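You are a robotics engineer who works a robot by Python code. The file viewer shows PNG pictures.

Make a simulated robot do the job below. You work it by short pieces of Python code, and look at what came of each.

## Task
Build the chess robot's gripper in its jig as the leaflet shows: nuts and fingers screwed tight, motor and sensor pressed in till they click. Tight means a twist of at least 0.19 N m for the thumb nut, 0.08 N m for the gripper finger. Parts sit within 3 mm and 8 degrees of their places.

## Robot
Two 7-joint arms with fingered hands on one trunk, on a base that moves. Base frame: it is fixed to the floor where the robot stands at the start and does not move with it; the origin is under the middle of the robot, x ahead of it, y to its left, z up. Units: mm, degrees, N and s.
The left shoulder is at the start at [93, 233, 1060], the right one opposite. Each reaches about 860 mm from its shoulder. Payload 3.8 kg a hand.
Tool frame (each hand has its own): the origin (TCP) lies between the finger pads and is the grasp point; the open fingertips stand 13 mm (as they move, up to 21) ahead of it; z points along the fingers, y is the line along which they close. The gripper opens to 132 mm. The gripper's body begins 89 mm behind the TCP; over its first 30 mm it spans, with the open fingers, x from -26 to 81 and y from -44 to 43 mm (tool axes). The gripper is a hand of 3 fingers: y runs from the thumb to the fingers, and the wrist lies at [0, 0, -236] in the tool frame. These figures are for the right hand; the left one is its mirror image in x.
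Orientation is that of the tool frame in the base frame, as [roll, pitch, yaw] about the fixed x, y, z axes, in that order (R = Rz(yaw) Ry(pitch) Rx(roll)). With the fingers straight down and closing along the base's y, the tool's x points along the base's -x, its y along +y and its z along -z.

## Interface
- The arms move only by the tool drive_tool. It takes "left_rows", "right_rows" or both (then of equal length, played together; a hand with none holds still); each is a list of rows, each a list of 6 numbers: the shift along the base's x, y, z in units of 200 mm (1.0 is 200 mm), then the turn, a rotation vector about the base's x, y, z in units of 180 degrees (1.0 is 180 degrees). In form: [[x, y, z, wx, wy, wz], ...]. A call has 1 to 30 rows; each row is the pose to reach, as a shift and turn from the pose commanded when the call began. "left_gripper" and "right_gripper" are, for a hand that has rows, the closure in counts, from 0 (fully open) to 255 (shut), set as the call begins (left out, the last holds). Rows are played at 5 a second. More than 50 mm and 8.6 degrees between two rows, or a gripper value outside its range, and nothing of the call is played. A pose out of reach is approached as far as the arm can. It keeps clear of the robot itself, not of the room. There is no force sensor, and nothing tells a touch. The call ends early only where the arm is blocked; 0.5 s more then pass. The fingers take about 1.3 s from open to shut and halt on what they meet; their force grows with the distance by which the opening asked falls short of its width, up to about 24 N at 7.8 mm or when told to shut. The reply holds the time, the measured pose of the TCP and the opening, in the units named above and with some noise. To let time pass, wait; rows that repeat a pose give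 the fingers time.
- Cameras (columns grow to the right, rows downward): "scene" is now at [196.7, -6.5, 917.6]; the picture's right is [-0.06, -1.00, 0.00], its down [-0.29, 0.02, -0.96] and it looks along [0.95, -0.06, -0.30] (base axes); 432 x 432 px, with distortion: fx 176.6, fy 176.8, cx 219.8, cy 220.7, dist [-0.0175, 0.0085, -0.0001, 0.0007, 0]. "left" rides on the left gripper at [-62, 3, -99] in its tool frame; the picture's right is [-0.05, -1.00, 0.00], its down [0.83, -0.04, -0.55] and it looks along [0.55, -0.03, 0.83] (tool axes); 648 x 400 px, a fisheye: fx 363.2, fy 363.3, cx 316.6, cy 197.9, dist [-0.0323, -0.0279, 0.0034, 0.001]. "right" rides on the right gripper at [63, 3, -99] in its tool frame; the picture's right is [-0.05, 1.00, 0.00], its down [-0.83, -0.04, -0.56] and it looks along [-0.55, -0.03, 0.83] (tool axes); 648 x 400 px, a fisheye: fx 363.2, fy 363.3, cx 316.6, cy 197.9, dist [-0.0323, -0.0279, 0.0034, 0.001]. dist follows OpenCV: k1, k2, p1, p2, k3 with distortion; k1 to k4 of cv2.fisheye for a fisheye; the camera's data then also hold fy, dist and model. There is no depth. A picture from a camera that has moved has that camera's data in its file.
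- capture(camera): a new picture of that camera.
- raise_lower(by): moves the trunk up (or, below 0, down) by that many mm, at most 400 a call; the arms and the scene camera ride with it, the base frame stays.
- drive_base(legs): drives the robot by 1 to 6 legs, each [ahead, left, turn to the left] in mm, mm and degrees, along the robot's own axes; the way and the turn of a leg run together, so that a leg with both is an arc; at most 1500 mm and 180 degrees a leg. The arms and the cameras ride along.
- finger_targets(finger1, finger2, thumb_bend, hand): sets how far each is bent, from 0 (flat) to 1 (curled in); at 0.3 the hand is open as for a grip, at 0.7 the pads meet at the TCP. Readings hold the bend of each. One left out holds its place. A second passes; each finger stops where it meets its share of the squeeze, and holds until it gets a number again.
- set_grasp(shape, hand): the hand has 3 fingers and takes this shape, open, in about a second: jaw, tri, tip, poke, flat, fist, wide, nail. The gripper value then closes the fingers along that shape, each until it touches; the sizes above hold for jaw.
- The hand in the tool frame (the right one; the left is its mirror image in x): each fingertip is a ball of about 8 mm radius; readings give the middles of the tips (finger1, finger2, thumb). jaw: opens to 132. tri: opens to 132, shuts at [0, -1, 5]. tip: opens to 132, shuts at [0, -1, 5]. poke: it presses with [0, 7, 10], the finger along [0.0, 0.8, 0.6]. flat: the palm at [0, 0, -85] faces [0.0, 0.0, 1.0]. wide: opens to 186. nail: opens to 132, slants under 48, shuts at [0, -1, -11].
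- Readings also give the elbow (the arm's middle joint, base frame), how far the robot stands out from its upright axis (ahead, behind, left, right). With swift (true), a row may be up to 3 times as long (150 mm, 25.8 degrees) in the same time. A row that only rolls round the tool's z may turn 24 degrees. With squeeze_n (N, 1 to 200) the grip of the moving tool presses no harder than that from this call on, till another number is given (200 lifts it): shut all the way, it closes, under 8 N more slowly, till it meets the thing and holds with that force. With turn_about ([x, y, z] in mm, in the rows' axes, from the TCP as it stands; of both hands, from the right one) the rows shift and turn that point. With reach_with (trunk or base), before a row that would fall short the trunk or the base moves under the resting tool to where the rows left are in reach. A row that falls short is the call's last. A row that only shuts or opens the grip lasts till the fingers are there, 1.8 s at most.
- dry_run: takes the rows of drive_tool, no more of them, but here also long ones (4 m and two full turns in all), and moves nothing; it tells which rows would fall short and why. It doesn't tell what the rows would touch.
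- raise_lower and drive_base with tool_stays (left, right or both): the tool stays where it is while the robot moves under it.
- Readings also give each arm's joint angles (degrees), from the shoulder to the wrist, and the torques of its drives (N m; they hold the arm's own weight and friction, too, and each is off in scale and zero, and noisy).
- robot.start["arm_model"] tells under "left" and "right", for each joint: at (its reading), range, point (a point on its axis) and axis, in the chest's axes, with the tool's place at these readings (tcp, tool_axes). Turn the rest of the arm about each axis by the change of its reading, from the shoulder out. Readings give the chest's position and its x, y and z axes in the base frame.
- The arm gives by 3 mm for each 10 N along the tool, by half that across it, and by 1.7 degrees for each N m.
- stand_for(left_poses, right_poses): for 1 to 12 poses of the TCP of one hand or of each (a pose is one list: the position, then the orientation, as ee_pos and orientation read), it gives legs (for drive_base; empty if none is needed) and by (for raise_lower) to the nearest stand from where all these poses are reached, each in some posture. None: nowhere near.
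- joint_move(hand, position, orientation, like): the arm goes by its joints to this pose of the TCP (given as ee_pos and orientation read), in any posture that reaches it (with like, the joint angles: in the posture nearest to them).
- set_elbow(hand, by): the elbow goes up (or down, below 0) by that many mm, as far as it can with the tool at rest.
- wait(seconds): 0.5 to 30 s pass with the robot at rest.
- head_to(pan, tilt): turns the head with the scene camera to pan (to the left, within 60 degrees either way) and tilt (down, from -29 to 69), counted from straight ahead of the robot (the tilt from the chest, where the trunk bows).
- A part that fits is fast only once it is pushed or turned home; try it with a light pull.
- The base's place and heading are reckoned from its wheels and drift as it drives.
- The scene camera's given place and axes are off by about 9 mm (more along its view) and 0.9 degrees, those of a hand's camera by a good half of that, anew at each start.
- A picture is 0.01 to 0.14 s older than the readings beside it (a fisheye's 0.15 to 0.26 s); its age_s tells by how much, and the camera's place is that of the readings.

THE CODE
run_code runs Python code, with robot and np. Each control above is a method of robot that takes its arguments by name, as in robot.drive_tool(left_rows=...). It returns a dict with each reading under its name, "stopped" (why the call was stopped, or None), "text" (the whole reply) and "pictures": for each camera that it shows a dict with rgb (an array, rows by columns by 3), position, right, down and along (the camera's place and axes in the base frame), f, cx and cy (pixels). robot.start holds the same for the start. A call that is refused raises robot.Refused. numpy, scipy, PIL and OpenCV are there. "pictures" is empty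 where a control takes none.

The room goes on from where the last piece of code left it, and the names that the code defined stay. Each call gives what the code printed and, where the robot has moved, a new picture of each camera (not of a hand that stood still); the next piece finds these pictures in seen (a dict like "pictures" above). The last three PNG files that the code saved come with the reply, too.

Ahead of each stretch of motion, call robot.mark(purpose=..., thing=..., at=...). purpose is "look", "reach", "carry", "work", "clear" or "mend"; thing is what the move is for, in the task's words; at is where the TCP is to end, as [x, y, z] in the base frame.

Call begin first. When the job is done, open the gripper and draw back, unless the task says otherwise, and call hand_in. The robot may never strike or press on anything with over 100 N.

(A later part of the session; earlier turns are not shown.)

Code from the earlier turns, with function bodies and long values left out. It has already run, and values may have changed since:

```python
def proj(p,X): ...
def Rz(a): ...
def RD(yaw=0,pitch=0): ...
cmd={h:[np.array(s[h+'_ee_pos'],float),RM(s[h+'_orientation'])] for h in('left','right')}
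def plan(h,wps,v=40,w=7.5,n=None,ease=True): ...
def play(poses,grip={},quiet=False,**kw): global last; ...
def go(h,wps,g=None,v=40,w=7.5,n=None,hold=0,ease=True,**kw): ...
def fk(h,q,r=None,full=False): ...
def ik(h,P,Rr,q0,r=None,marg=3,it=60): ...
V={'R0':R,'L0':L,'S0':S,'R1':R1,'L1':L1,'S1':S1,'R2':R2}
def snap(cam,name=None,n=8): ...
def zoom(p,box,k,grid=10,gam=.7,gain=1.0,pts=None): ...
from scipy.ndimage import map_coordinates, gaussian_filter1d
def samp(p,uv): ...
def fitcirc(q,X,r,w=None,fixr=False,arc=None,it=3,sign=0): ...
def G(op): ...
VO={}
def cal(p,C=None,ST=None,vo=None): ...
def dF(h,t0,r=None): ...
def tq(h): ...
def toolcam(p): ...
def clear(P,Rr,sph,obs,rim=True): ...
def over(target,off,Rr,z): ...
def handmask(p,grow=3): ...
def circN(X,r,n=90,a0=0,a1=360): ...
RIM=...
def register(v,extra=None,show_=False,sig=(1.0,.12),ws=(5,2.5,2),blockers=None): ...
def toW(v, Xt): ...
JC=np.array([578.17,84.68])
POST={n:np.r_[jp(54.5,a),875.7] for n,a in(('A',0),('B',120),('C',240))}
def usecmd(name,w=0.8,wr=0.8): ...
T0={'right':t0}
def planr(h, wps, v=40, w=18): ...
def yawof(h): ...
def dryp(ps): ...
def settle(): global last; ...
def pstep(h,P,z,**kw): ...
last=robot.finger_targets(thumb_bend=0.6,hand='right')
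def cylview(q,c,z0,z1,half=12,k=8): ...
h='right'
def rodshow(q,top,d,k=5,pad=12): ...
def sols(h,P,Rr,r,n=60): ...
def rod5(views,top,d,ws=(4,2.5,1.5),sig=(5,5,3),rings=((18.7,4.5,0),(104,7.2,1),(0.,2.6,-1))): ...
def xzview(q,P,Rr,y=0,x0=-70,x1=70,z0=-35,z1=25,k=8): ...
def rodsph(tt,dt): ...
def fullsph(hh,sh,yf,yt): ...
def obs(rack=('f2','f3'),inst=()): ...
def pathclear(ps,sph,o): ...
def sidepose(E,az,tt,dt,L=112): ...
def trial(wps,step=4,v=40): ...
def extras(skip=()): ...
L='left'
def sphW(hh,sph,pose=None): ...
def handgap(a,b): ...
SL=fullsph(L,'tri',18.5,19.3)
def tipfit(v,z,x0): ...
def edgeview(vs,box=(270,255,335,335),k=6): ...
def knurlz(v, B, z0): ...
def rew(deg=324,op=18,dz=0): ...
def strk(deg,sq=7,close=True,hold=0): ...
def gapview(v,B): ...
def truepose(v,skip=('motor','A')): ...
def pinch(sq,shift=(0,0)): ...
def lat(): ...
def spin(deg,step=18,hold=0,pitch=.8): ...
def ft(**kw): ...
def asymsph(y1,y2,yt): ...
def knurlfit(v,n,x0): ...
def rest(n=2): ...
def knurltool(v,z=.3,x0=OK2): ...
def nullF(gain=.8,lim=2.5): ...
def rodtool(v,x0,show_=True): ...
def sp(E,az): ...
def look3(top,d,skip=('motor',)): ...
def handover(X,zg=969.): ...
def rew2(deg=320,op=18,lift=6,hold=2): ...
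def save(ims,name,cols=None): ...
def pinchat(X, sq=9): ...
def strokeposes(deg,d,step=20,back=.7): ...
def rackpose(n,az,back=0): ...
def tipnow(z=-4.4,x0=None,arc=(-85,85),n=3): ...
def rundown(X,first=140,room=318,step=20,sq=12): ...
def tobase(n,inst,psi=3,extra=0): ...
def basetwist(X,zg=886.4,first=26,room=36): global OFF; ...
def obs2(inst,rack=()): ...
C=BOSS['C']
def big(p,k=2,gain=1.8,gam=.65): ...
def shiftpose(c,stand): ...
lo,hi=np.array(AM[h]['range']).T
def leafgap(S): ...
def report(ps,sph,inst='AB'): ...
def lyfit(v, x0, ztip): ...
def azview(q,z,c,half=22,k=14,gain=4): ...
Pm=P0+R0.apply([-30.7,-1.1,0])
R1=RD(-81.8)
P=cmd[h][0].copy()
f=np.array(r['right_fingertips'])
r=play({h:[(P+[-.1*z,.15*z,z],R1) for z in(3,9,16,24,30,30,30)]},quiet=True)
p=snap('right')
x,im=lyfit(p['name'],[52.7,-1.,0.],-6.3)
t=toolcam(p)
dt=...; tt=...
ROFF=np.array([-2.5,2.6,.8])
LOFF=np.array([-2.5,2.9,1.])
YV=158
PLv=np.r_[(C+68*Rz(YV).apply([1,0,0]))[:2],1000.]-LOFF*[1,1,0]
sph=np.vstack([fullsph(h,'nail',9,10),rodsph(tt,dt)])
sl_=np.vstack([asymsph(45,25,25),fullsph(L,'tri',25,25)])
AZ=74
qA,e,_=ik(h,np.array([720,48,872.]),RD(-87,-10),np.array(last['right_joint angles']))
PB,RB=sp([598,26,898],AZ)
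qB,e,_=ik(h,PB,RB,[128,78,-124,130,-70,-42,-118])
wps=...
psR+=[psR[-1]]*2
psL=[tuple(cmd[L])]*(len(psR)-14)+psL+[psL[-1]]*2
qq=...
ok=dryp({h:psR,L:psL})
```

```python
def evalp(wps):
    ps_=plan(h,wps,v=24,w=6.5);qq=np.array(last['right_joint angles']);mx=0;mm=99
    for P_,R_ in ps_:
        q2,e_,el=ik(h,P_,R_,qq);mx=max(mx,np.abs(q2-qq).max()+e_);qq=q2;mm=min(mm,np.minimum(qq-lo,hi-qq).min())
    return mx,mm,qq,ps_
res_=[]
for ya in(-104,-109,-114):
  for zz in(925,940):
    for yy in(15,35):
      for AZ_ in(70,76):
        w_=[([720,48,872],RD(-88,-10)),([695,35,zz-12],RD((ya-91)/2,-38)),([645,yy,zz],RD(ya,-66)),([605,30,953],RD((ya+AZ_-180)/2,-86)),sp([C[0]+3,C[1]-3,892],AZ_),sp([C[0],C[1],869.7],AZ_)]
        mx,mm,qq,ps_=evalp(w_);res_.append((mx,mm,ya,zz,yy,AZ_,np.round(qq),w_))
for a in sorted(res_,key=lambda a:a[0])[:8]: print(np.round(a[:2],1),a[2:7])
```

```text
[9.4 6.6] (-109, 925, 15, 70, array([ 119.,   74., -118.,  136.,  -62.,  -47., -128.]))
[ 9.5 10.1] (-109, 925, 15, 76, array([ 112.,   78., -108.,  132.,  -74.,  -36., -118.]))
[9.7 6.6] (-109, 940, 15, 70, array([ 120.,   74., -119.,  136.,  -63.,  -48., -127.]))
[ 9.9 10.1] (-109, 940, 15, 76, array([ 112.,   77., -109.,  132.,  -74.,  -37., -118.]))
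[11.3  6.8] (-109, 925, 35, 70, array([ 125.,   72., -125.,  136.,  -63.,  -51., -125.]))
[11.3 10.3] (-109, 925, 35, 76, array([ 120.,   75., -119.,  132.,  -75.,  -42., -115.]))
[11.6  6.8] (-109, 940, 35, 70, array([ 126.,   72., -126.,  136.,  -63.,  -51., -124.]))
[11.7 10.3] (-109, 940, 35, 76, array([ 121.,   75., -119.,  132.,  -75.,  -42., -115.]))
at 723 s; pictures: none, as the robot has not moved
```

```python
AZ=76;wps=[a for a in res_ if a[2:6]==(-109,940,15,76)][0][7]
psR=plan(h,wps,v=24,w=6.5);psR+=[psR[-1]]*2
psL=plan(L,[([505,150,1003],RD(150)),(PLv,RD(YV))],n=12);psL=[tuple(cmd[L])]*(len(psR)-14)+psL+[psL[-1]]*2
cl=[clear(P_+ROFF,R_,sph,obs2('AB')) for P_,R_ in psR];hg=[handgap(sphW(L,sl_,(b[0]+LOFF,b[1])),sphW(h,sph,(a[0]+ROFF,a[1]))) for a,b in zip(psR,psL)];print(cl,min(hg))
if min(c_[0] for c_ in cl)>3 and min(hg)>20 and dryp({h:psR,L:psL}):
    robot.mark(purpose='carry',thing='gripper finger',at=psR[-1][0].tolist())
    r=play({h:psR,L:psL});T0[h]=tq(h);print(r['right_fingertips'],r['right_elbow'])
    t2,d2,qr,ql,qs=look3(np.array([C[0],C[1],981.7]),np.array([0,0,-1.]),('motor','A','B','C'))
    save([rodshow(qr,t2,d2,3,30),rodshow(ql,t2,d2,5,25),rodshow(qs,t2,d2,10,8)],'a.png')
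    save([cylview(q_,C,855,900,half=16,k=16) for q_ in(qr,ql,qs)],'b.png')
```

```text
[(30.3, 'endA-10'), (36.7, 'nutA'), (45.5, 'nutA'), (53.1, 'nutA'), (58.8, 'nutA'), (60.3, 'FA'), (60.2, 'FA'), (60.5, 'FA'), (61.7, 'FA'), (62.8, 'FA'), (63.3, 'FA'), (64.3, 'FA'), (64.9, 'FA'), (60.1, 'nutC'), (49.6, 'nutC'), (36.8, 'nutC'), (21.4, 'nutC'), (14.6, 'nutC'), (9.5, 'nutC'), (3.5, 'bossC'), (3.5, 'bossC'), (3.5, 'bossC')] 37.7
every row is in reach
t 727.6 stopped None
  right [572.2, 64.7, 927.4] [-12.3, -88.2, -91.8] open 2.4 q [115.0, 76.5, -111.7, 132.2, -73.9, -38.5, -117.3] err [-1.27  2.09 -0.31]
  left [507.4, 79.5, 1000.8] [179.9, 0.4, -22.0] open 55.5 q [152.0, 51.9, -90.3, 104.2, -55.7, 86.2, 137.1] err [-1.1   0.33  0.8 ]
[[11.7, 8.1, -11.3], [-12.5, 7.6, -10.7], [0.3, -9.7, -12.3]] [510.4, -415.0, 1085.5]
R153 tcp [572.72  64.95 928.29] err [-0.74  2.34  0.59] rot err [ 0.21 -0.11 -0.07] tips [[11.7, 8.1, -11.3], [-12.5, 7.6, -10.7], [0.3, -9.7, -12.3]] 2.4
L98 tcp [507.46  79.61 999.54] err [-1.04  0.44 -0.46] rot err [-0.1   0.29 -0.04] tips [[-11.3, 44.1, 5.9], [12.3, 24.7, 4.6], [0.0, -24.3, 4.1]] 55.5
S75
R153 reg [-3.18 -1.2   2.95  0.21 -0.01 -1.98] n 92 med px 0.24
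L98 reg [-0.55  1.1   0.98  0.05  0.12 -0.84] n 226 med px 0.26
S75 reg [  1.63   1.67 -13.1    0.02  -2.65   0.  ] n 144 med px 0.45
n [42, 67, 69] med 0.37
top [569.58  57.91 980.36] tilt% [-0.4   0.84] end [569.14  58.84 868.36]
at 728 s; pictures: scene, right, left, a.png, b.png
```

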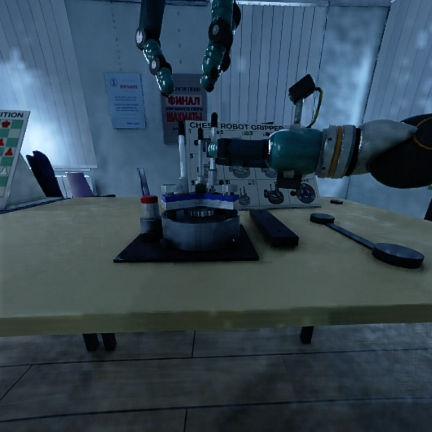

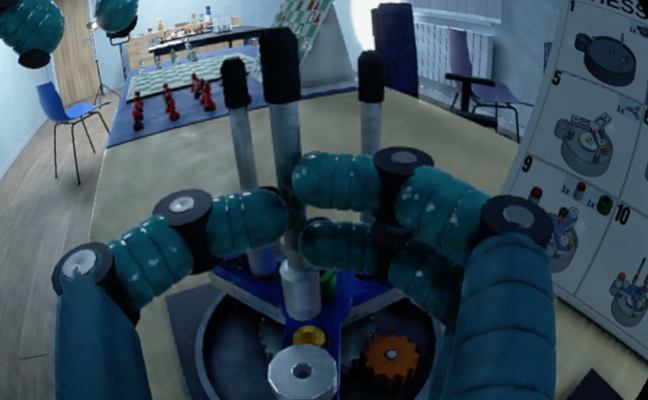

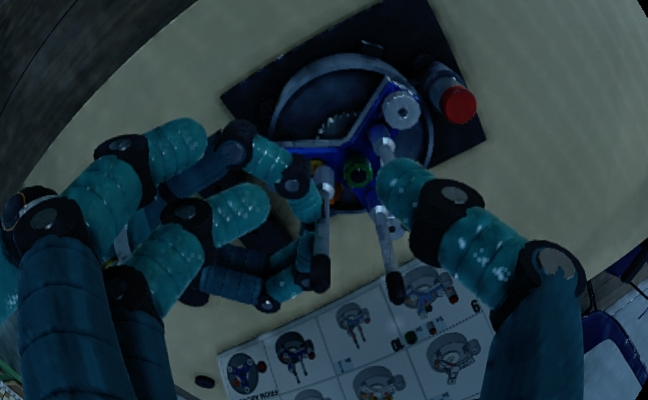

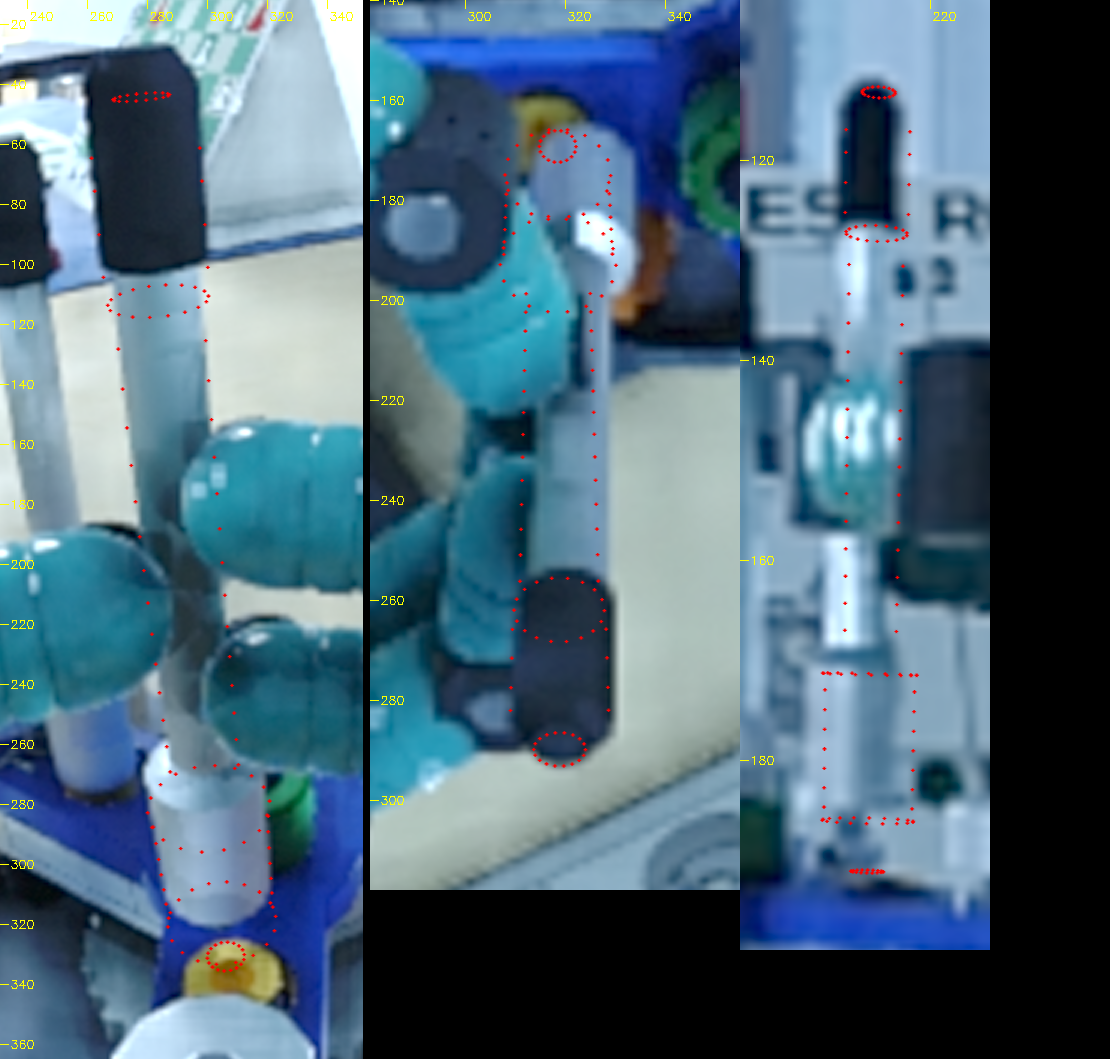

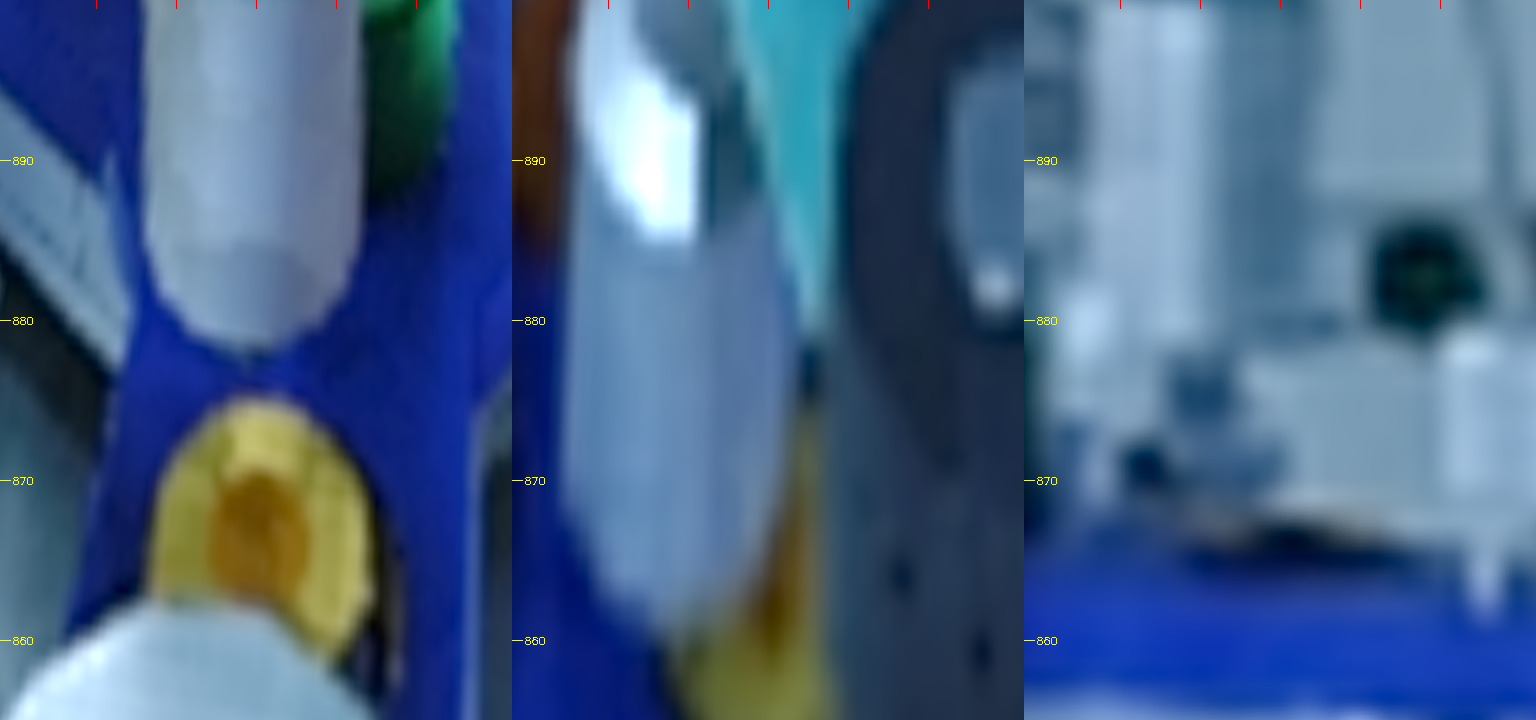

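```python
p=V['R153'];l=V['L98']
# right view again, with the heading held nearer to the arm's own reading
VO.pop('R153',None);register('R153',extra=extras(('motor','A','B'))+[circN([*JC[:2],878.2],10.4,30)+(0,)],sig=(2,.05),ws=(5,3,2,1.5));qr=cal(p)
top0=np.array([569.8,59.,981.5]);d0=np.array([570.3,62.,869.5])-top0
RG=((18.7,4.65,0),(81.5,7.,0),(104,7.,1),(0,2.7,0))
t2,d2=rod5([(qr,handmask(p)),(ql,handmask(l))],top0,d0,ws=(3,2,1.5),rings=RG);print('top',t2,'tilt%',d2[:2]*100,'end',t2+112*d2)
t=toolcam(p);tt2,dt2=rod5([(t,handmask(p))],tt,dt,rings=RG,sig=(2,1,2));print('tool',tt2,dt2*100,tt2+112*dt2)
P0,R0=cmd[h];print('by arm',P0+ROFF+R0.apply(tt2),P0+ROFF+R0.apply(tt2+112*dt2),'tool pose in the picture',toW('R153',[0,0,0])-P0)
save([rodshow(qr,t2,d2,3,30),rodshow(ql,t2,d2,5,25),rodshow(t,tt2,dt2,3,30)],'a.png')
allp=np.vstack([e[0] for e in extras(('motor',))]+[circN(RIM[:3],RIM[4],90)[0]])
save([zoom(qr,(170,230,460,400),4,0,gain=1.5,pts=proj(qr,allp)),zoom(ql,(250,50,460,260),4,0,gain=1.5,pts=proj(ql,allp))],'b.png',1)
```

```text
R153 reg [-2.82 -0.63  2.57  0.04  0.01 -1.72] n 111 med px 0.29
n [38, 75] med 0.19
top [569.48  58.1  979.98] tilt% [0.06 4.15] end [569.55  62.74 868.07]
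n [50] med 0.16
tool [53.52  0.11 -7.44] [-99.99   0.15  -1.66] [-58.46   0.27  -9.29]
by arm [569.35  56.48 981.81] [568.9   57.75 869.82] tool pose in the picture [-2.45  1.77  3.56]
at 728 s; pictures: a.png, b.png
```

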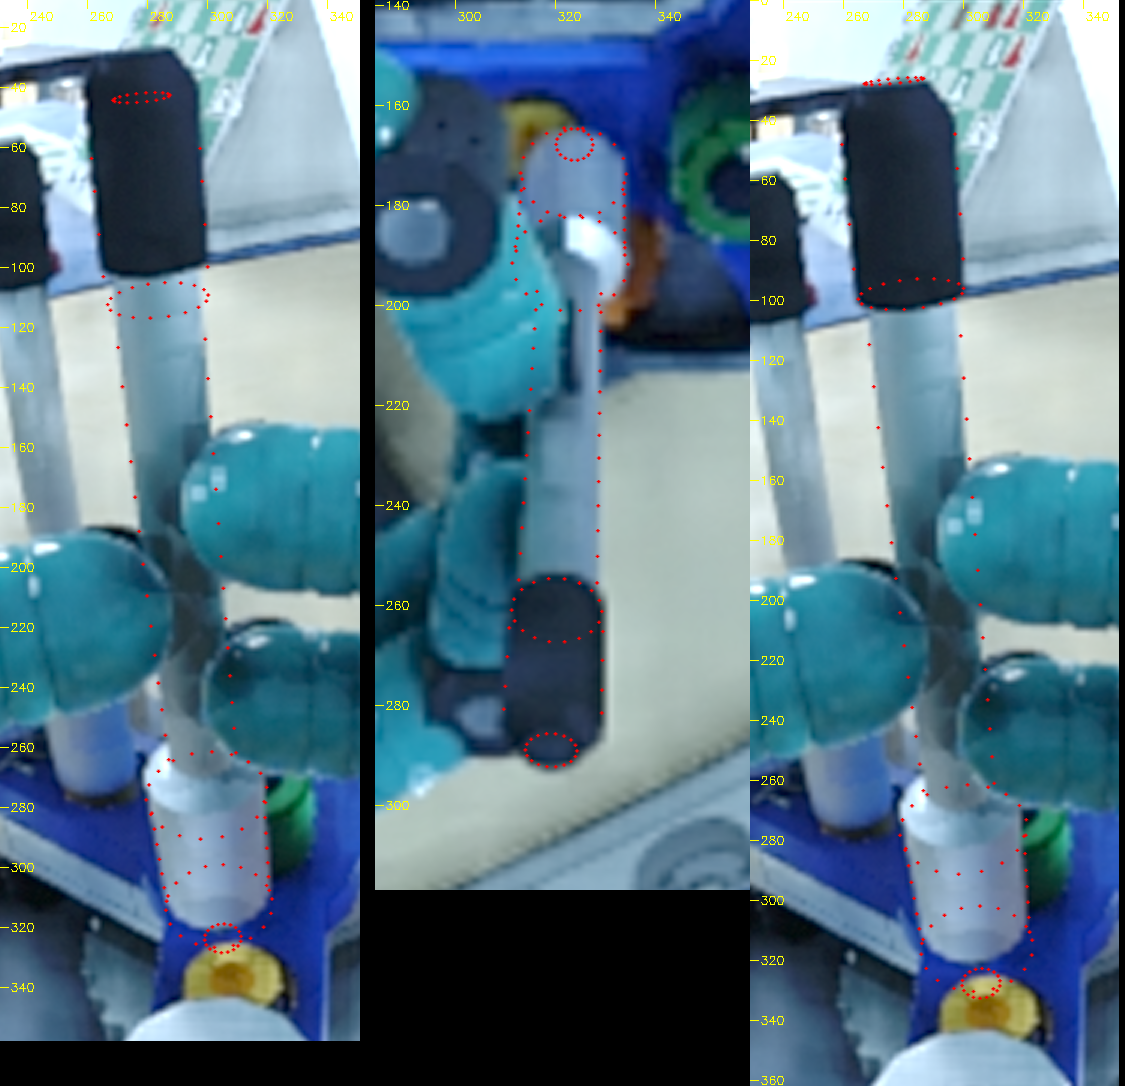

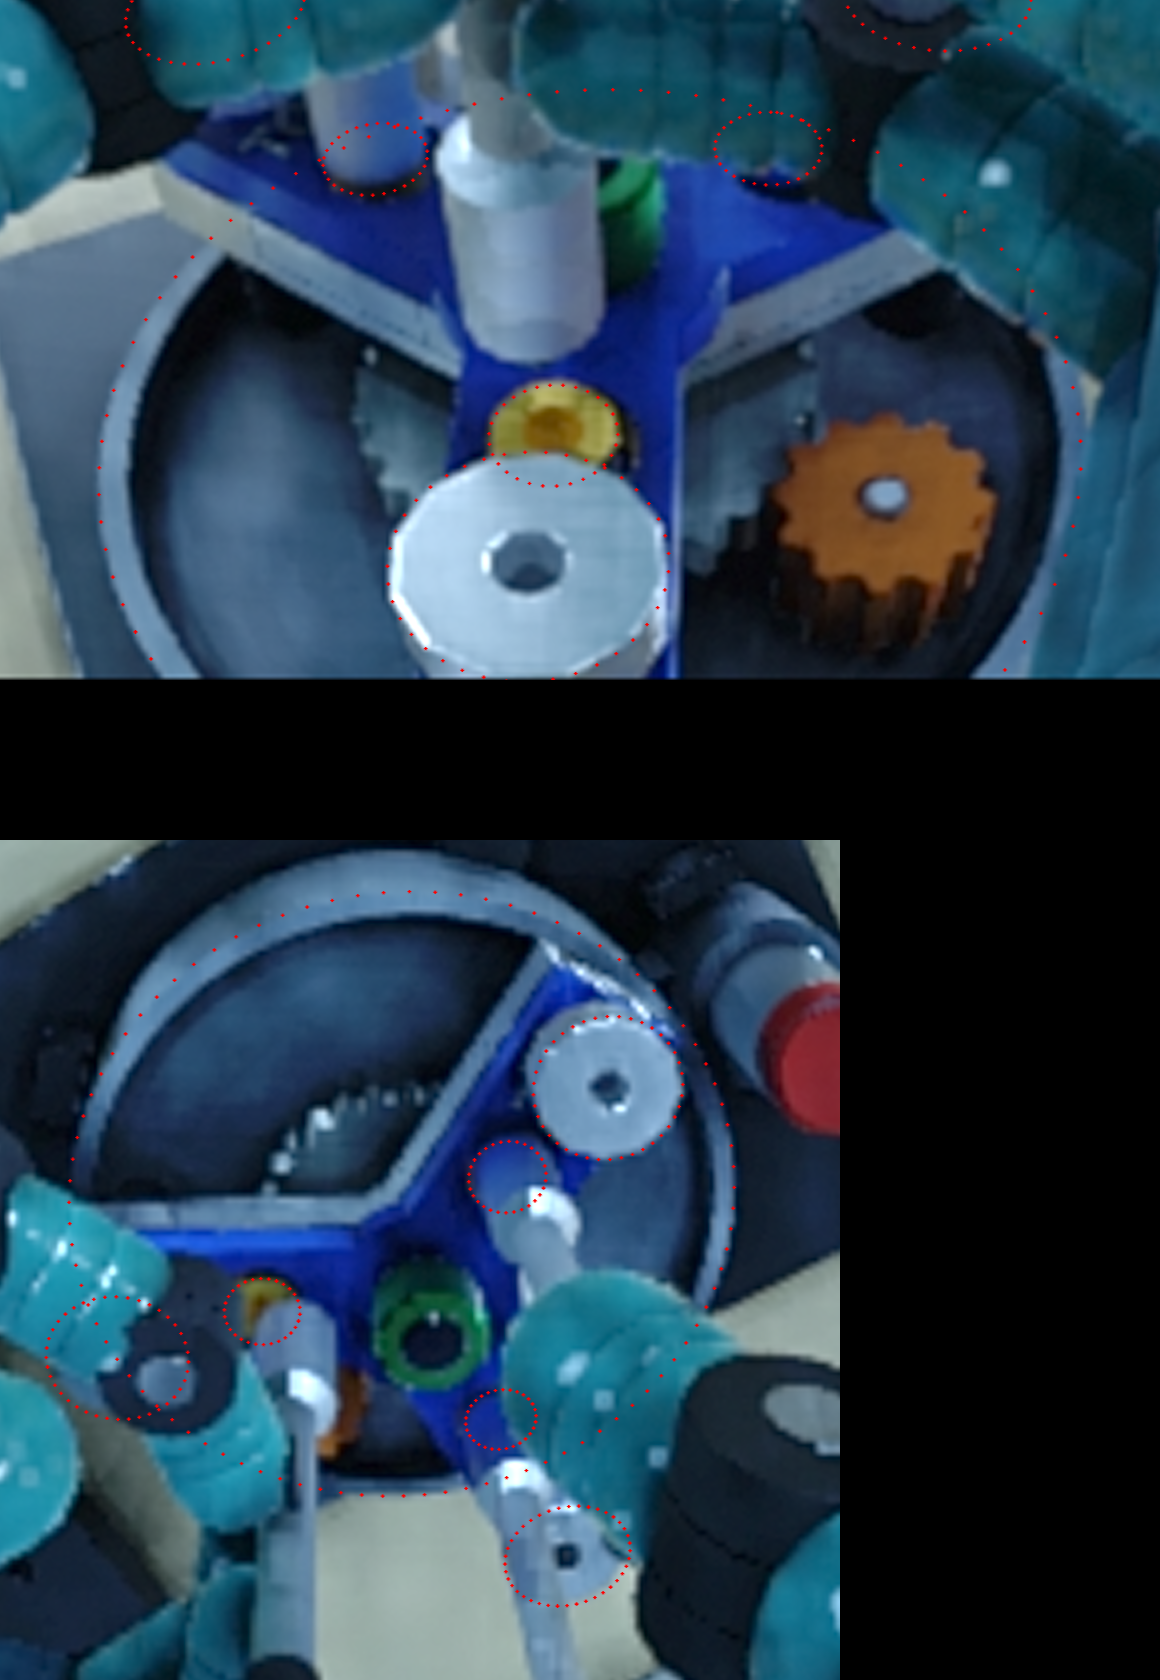

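```python
t2c=t2+[0,0,1.2]
tt=R0.inv().apply(t2c-P0-ROFF);dt=R0.inv().apply(d2);print(tt,dt*100)
Pn,Rn=sp([C[0],C[1],868.8],AZ);print(Pn-P0)
robot.mark(purpose='carry',thing='gripper finger',at=Pn.tolist())
go(h,[(Pn,Rn)],n=3,hold=2);T0[h]=tq(h)
def look2(top,d,skip=('motor','A','B','C')):
    p=snap('right');l=snap('left')
    for v,of in ((p['name'],ROFF),(l['name'],LOFF)):
        usecmd(v,w=.8,wr=.8);V[v]['position']=V[v]['position']+of;register(v,extra=extras(skip)+[circN([*JC[:2],878.2],10.4,30)+(0,)],sig=(2,.1),ws=(5,3,2,1.5))
    qr,ql=cal(p),cal(l)
    t2,d2=rod5([(qr,handmask(p)),(ql,handmask(l))],top,d,ws=(3,2,1.5),rings=((18.7,4.65,0),(104,7.,1)));print('top',t2,'tilt%',d2[:2]*100,'end',t2+112*d2)
    return t2,d2,qr,ql
t2,d2,qr,ql=look2(np.array([C[0],C[1],980.3]),np.array([0,0,-1.]));s=snap('scene');VO[s['name']]=VO['S75'].copy();qs=cal(s)
save([rodshow(qr,t2,d2,3,30),rodshow(ql,t2,d2,5,25),rodshow(qs,t2,d2,10,8)],'a.png')
save([cylview(q_,C,855,900,half=16,k=16) for q_ in(qr,ql,qs)],'b.png')
```

```text
[52.85 -0.15 -5.85] [-99.99  -0.13   1.38]
[-0.47 -3.69 -0.63]
t 728.7 stopped None
  right [571.9, 62.0, 927.5] [171.6, -89.3, 84.2] open 2.4 q [116.6, 78.0, -112.2, 133.4, -71.6, -35.6, -118.7] err [-1.1   3.08  0.42]
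R154 tcp [571.29  61.1  927.29] err [-1.71  2.18  0.21] rot err [ 0.14 -0.06 -0.11] tips [[11.7, 8.1, -11.3], [-12.5, 7.6, -10.7], [0.3, -9.7, -12.3]] 2.4
L99 tcp [507.48  79.72 999.77] err [-1.02  0.54 -0.23] rot err [-0.13  0.27 -0.08] tips [[-11.3, 44.1, 5.9], [12.3, 24.7, 4.6], [0.0, -24.3, 4.1]] 55.5
R154 reg [-4.44 -1.38  0.09  0.39 -1.55  0.02] n 100 med px 0.22
L99 reg [ 0.29  1.49  1.69 -0.29  0.4  -0.25] n 222 med px 0.26
n [28, 60] med 0.25
top [568.02  57.99 981.05] tilt% [-0.28 -0.96] end [567.7   56.92 869.06]
S76
at 729 s; pictures: scene, right, a.png, b.png
```

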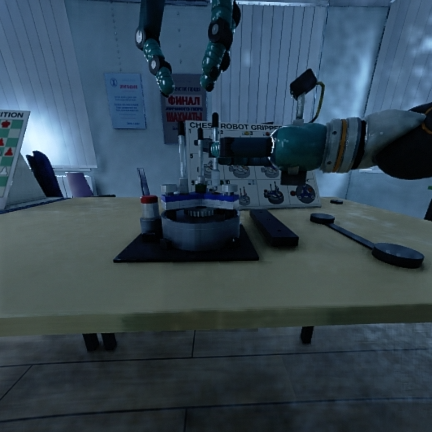

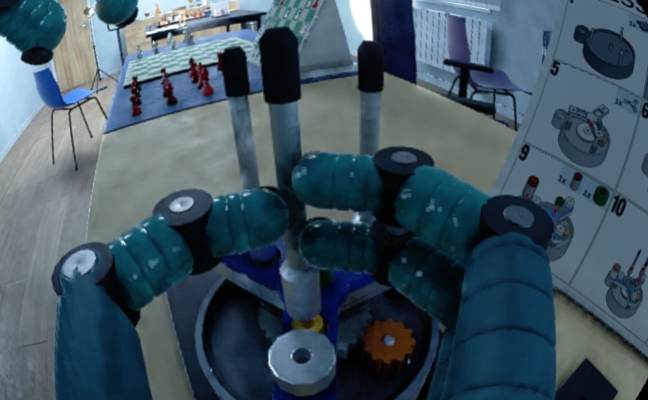

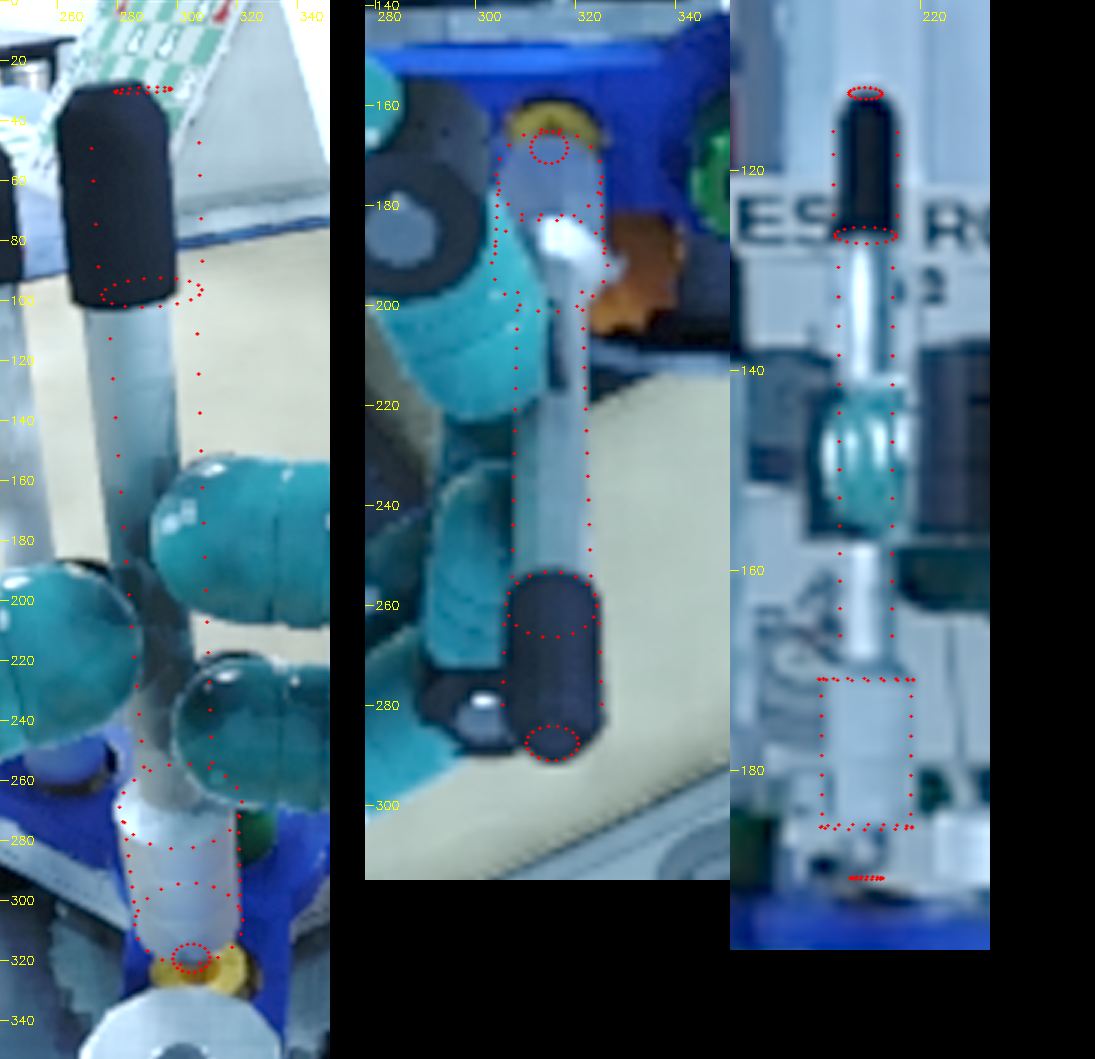

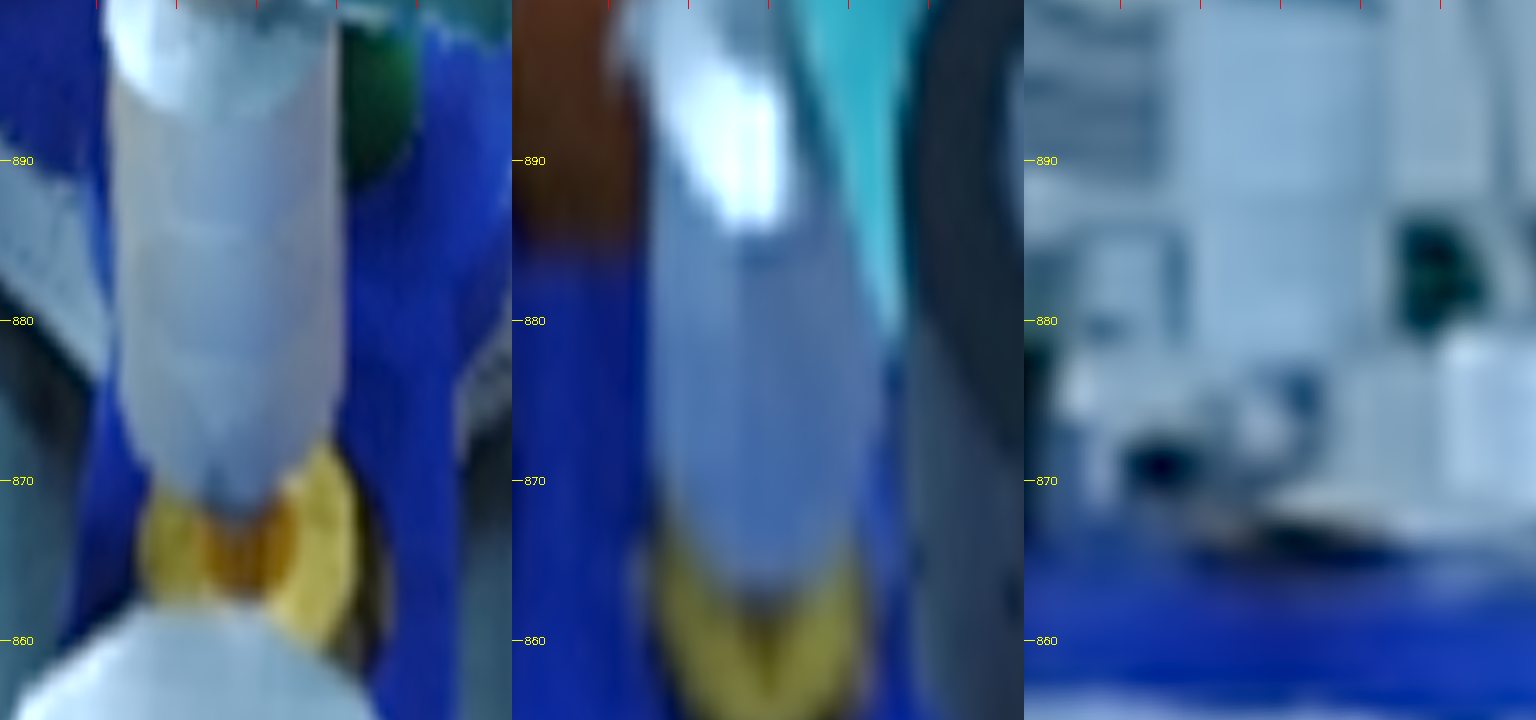

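```python
def shiftreg(v):
    VO[v]=np.zeros(6);q=cal(V[v]);Xb,r_,e=fitcirc(q,np.r_[POST['C'][:2],880.],12.3,w=4,it=5);Xb,r_,e=fitcirc(q,Xb,r_,w=1.5,it=3);print('nut',Xb-np.r_[POST['C'][:2],880.],r_,e)
    VO[v][:2]=POST['C'][:2]-Xb[:2];return cal(V[v])
qr=shiftreg('R154');p=V['R154'];l=V['L99']
def lateral(q,c,zs,half=10):
    # middle between the two outline edges, across the line of sight, relative to the upright through c
    d=np.r_[c[:2]-q['position'][:2],0];d/=np.linalg.norm(d);ex=np.array([d[1],-d[0],0]);out=[]
    for z,r_ in zs:
        u=np.arange(-half,half,.1);prof=sum(samp(q,proj(q,np.array([c[0],c[1],z+dz])+u[:,None]*ex)[None])[0] for dz in(-1,-.5,0,.5,1))
        g=np.linalg.norm(gaussian_filter1d(prof,2.5,axis=0,order=1),axis=1);a=u[np.argmax(g*(np.abs(u+r_)<2.6))];b=u[np.argmax(g*(np.abs(u-r_)<2.6))];out.append((z,round((a+b)/2,2),round((b-a)/2,2)))
    return np.round(ex,2),out
print(lateral(qr,C,[(972,4.65),(966,4.65),(955,4),(890,7),(884,7),(878,7),(864.5,6.8),(864.5,2.8)]))
print(lateral(ql,C,[(972,4.65),(966,4.65),(955,4),(878,7),(874,7),(862,6.8)]))
save([cylview(qr,C,855,900,half=16,k=16),cylview(qr,C,900,990,half=16,k=8),cylview(ql,C,900,990,half=16,k=8)],'b.png')
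```

```text
nut [1.3  0.19 0.  ] 12.04118341579817 0.07783777528500305
(array([ 0.99, -0.15,  0.  ]), [(972, np.float64(-1.5), np.float64(4.9)), (966, np.float64(-1.5), np.float64(4.9)), (955, np.float64(-1.6), np.float64(3.9)), (890, np.float64(-1.6), np.float64(7.0)), (884, np.float64(-1.45), np.float64(7.05)), (878, np.float64(-1.85), np.float64(7.35)), (864.5, np.float64(-0.95), np.float64(6.65)), (864.5, np.float64(1.05), np.float64(4.35))])
(array([-0.35, -0.94,  0.  ]), [(972, np.float64(0.3), np.float64(6.1)), (966, np.float64(-0.75), np.float64(5.05)), (955, np.float64(-0.15), np.float64(3.35)), (878, np.float64(0.25), np.float64(7.55)), (874, np.float64(-0.05), np.float64(7.25)), (862, np.float64(-1.05), np.float64(6.55))])
at 729 s; pictures: b.png
```

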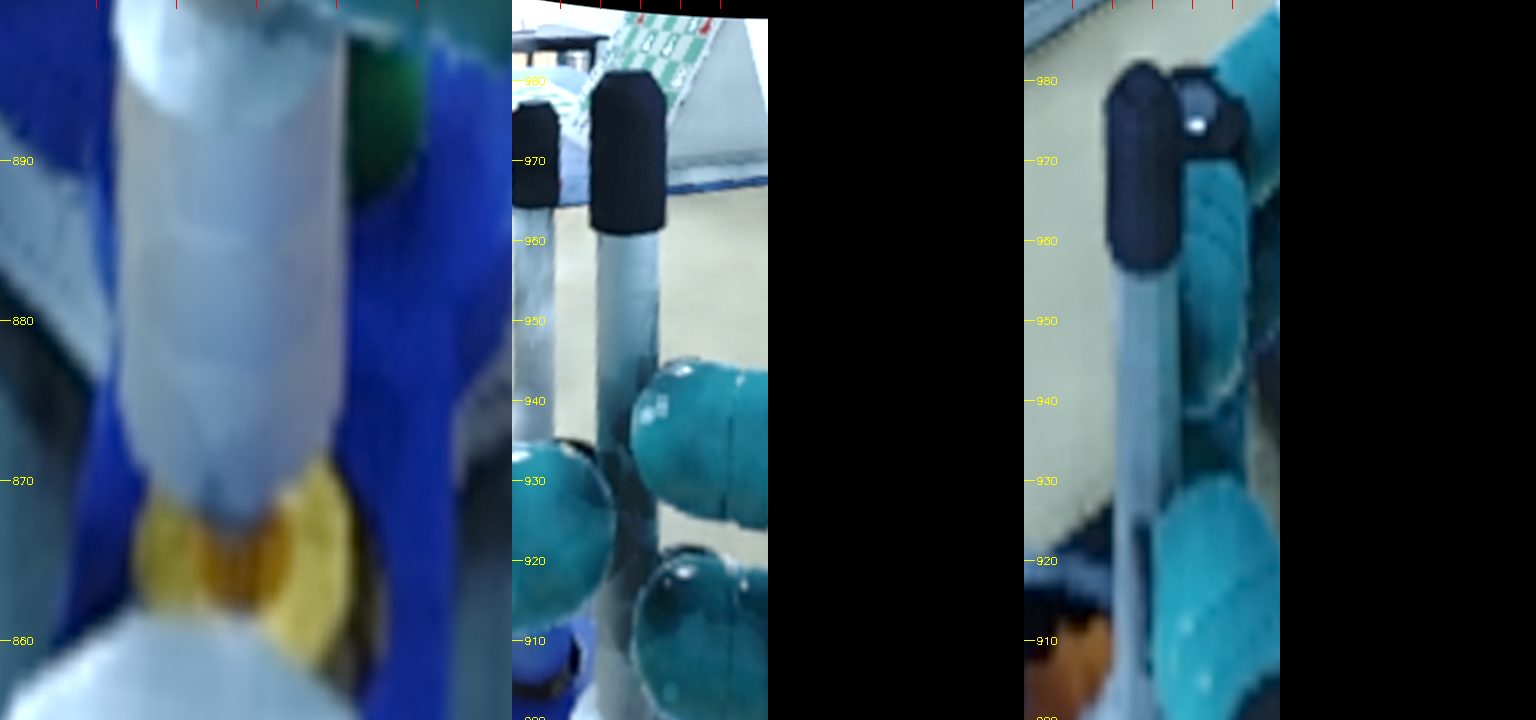

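```python
P=cmd[h][0]+[.63,.14,0];z0=P[2];print(z0)
robot.mark(purpose='carry',thing='gripper finger',at=[P[0],P[1],z0-8.5])
go(h,[(P+[0,0,-1.8],None)],quiet=True,n=1,ease=False);T0[h]=tq(h)
for dz in (4.6,6.4,7.9,8.9,9.9):
    f,z=pstep(h,P,z0-dz)
    if f>1.6: break
settle();print(dF(h,T0[h]),last['right_fingertips'])
p=snap('right');usecmd(p['name']);V[p['name']]['position']=V[p['name']]['position']+ROFF;qr=shiftreg(p['name'])
l=snap('left');usecmd(l['name']);V[l['name']]['position']=V[l['name']]['position']+LOFF;VO[l['name']]=VO['L99'].copy();ql=cal(l)
s=snap('scene');VO[s['name']]=VO['S75'].copy();qs=cal(s)
print(lateral(qr,C,[(964,4.65),(958,4.65),(884,7),(874,7)]))
save([cylview(q_,C,855,900,half=16,k=16) for q_ in(qr,ql,qs)],'b.png')
save([cylview(q_,C,900,990,half=16,k=8) for q_ in(qr,ql,qs)],'a.png')
```

```text
927.0774469507079
cmd 922.5 F 0.4 read z 923.9 cam z 922.9 xy [-0.17  1.2 ] open 2.4 None
cmd 920.7 F 0.4 read z 922.5 cam z 921.6 xy [-0.17  1.4 ] open 2.4 None
cmd 919.2 F -0.1 read z 920.0 cam z 919.9 xy [0.53 0.9 ] open 2.4 None
cmd 918.2 F 0.3 read z 919.8 cam z 919.5 xy [1.13 0.7 ] open 2.0 None
cmd 917.2 F 2.3 read z 919.7 cam z 919.4 xy [1.13 0.7 ] open 2.0 None
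2.6447081533090984 [[11.7, 8.1, -11.3], [-12.5, 7.6, -10.7], [0.3, -9.7, -12.3]]
R155 tcp [574.08  60.68 919.24] err [0.45 1.62 2.06] rot err [ 0.21 -0.14 -0.11] tips [[11.7, 8.1, -11.3], [-12.5, 7.6, -10.7], [0.3, -9.7, -12.3]] 2.0
nut [ 1.15 -0.62  0.  ] 11.919001585963397 0.07876619067350146
L100 tcp [507.29  79.73 999.77] err [-1.21  0.55 -0.23] rot err [-0.13  0.26 -0.08] tips [[-11.3, 44.1, 5.9], [12.3, 24.7, 4.6], [0.0, -24.3, 4.1]] 55.5
S77
(array([ 0.99, -0.14,  0.  ]), [(964, np.float64(-0.25), np.float64(4.85)), (958, np.float64(-0.3), np.float64(4.8)), (884, np.float64(-0.55), np.float64(7.05)), (874, np.float64(-0.6), np.float64(7.0))])
at 732 s; pictures: scene, right, b.png, a.png
```

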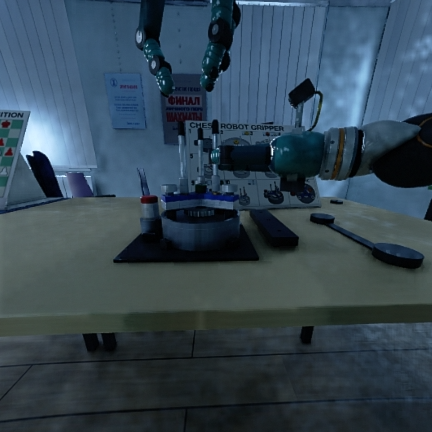

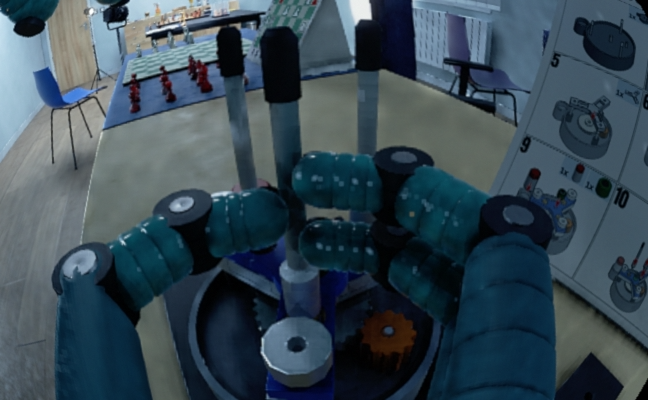

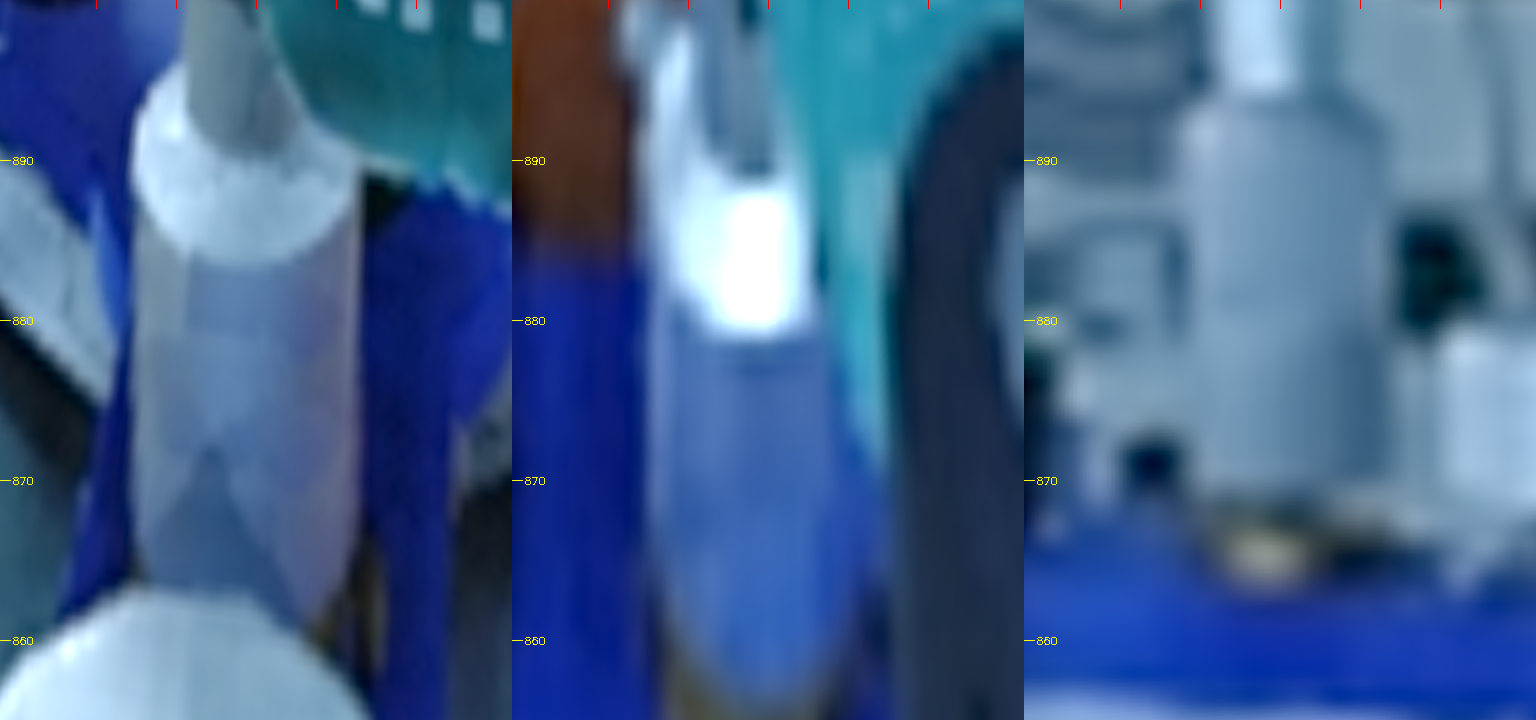

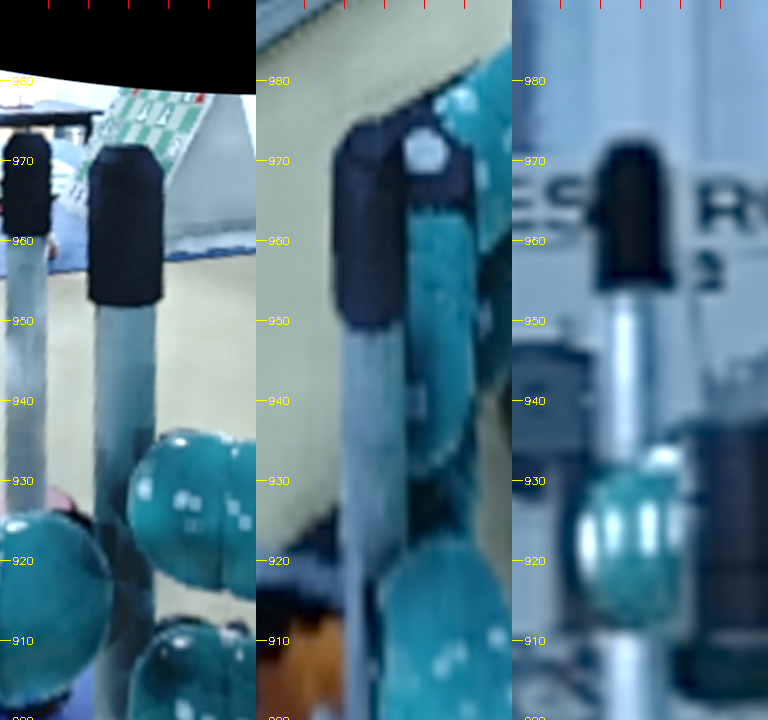

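```python
OFF=np.array([6.1,-.3]);TOP=np.array([569.,58.,972.5]);Y0=184;LOFF=np.array([-3.,3.8,1.])
PLh=over(TOP,OFF,RD(Y0),993)-LOFF*[1,1,0];y0=yawof(L)
ps=planr(L,[(PLh+[-7,2,6],(Y0-y0)*.8),(PLh,Y0-y0)],v=25,w=14);ps+=[ps[-1]]*2
SRc=fullsph(h,'nail',9,10)
hg=[handgap(sphW(L,SL,p_),sphW(h,SRc)) for p_ in ps];hg2=[handgap(sphW(L,SL,(over(TOP,OFF,RD(y),969)-LOFF*[1,1,0],RD(y))),sphW(h,SRc)) for y in range(185,-145,-30)];print(hg,hg2)
print([clear(over(TOP,OFF,RD(y),968),RD(y),asymsph(17,17,18),{k:v for k,v in obs2('AB').items() if k in('FA','FB')},rim=False)[0] for y in range(185,-145,-20)])
if min(hg)>5 and dryp({L:ps}):
    robot.mark(purpose='reach',thing='gripper finger',at=[PLh[0],PLh[1],969])
    r=play({L:ps},{L:G(22)},swift=True,squeeze_n=10);print(r['left_fingertips'],r['left_shape'])
    l=snap('left');t=toolcam(l);zt=993+.7-TOP[2]
    X,e=tipfit(l['name'],zt,OFF);print(X,e)
    save([zoom(t,(220,20,440,260),4,20,gain=1.8,gam=.6,pts=proj(t,np.vstack([circN(X,4.65,20)[0],[[*OFF,zt]]])))],'a.png')
```

```text
[60.0, 50.2, 42.2, 37.8, 34.7, 34.7, 34.7] [19.0, 21.9, 24.6, 22.8, 19.2, 17.2, 18.6, 21.5, 19.6, 17.1, 19.6]
[10.3, 11.4, 15.9, 11.4, 12.3, 15.8, 7.2, 1.8, 5.6, 4.7, 2.9, 5.9, 5.7, 8.5, 17.3, 26.7, 22.2]
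every row is in reach
t 733.4 stopped None
  left [564.0, 55.6, 993.7] [179.8, -0.1, 4.0] open 21.2 q [152.2, 43.1, -95.3, 89.5, -55.4, 85.1, 155.4] err [-1.94  2.12  0.7 ]
[[-11.6, 19.2, 5.5], [13.0, 18.8, 6.3], [-0.4, -20.0, 4.0]] jaw
L101 tcp [565.45  53.15 992.77] err [-0.48 -0.32 -0.23] rot err [-0.12 -0.08  0.02] tips [[-11.6, 19.2, 5.5], [13.0, 18.8, 6.3], [-0.4, -20.0, 4.0]] 21.2
[ 4.67 -1.65 23.6 ] 0.03848076403645749
at 733 s; pictures: scene, left, a.png
```

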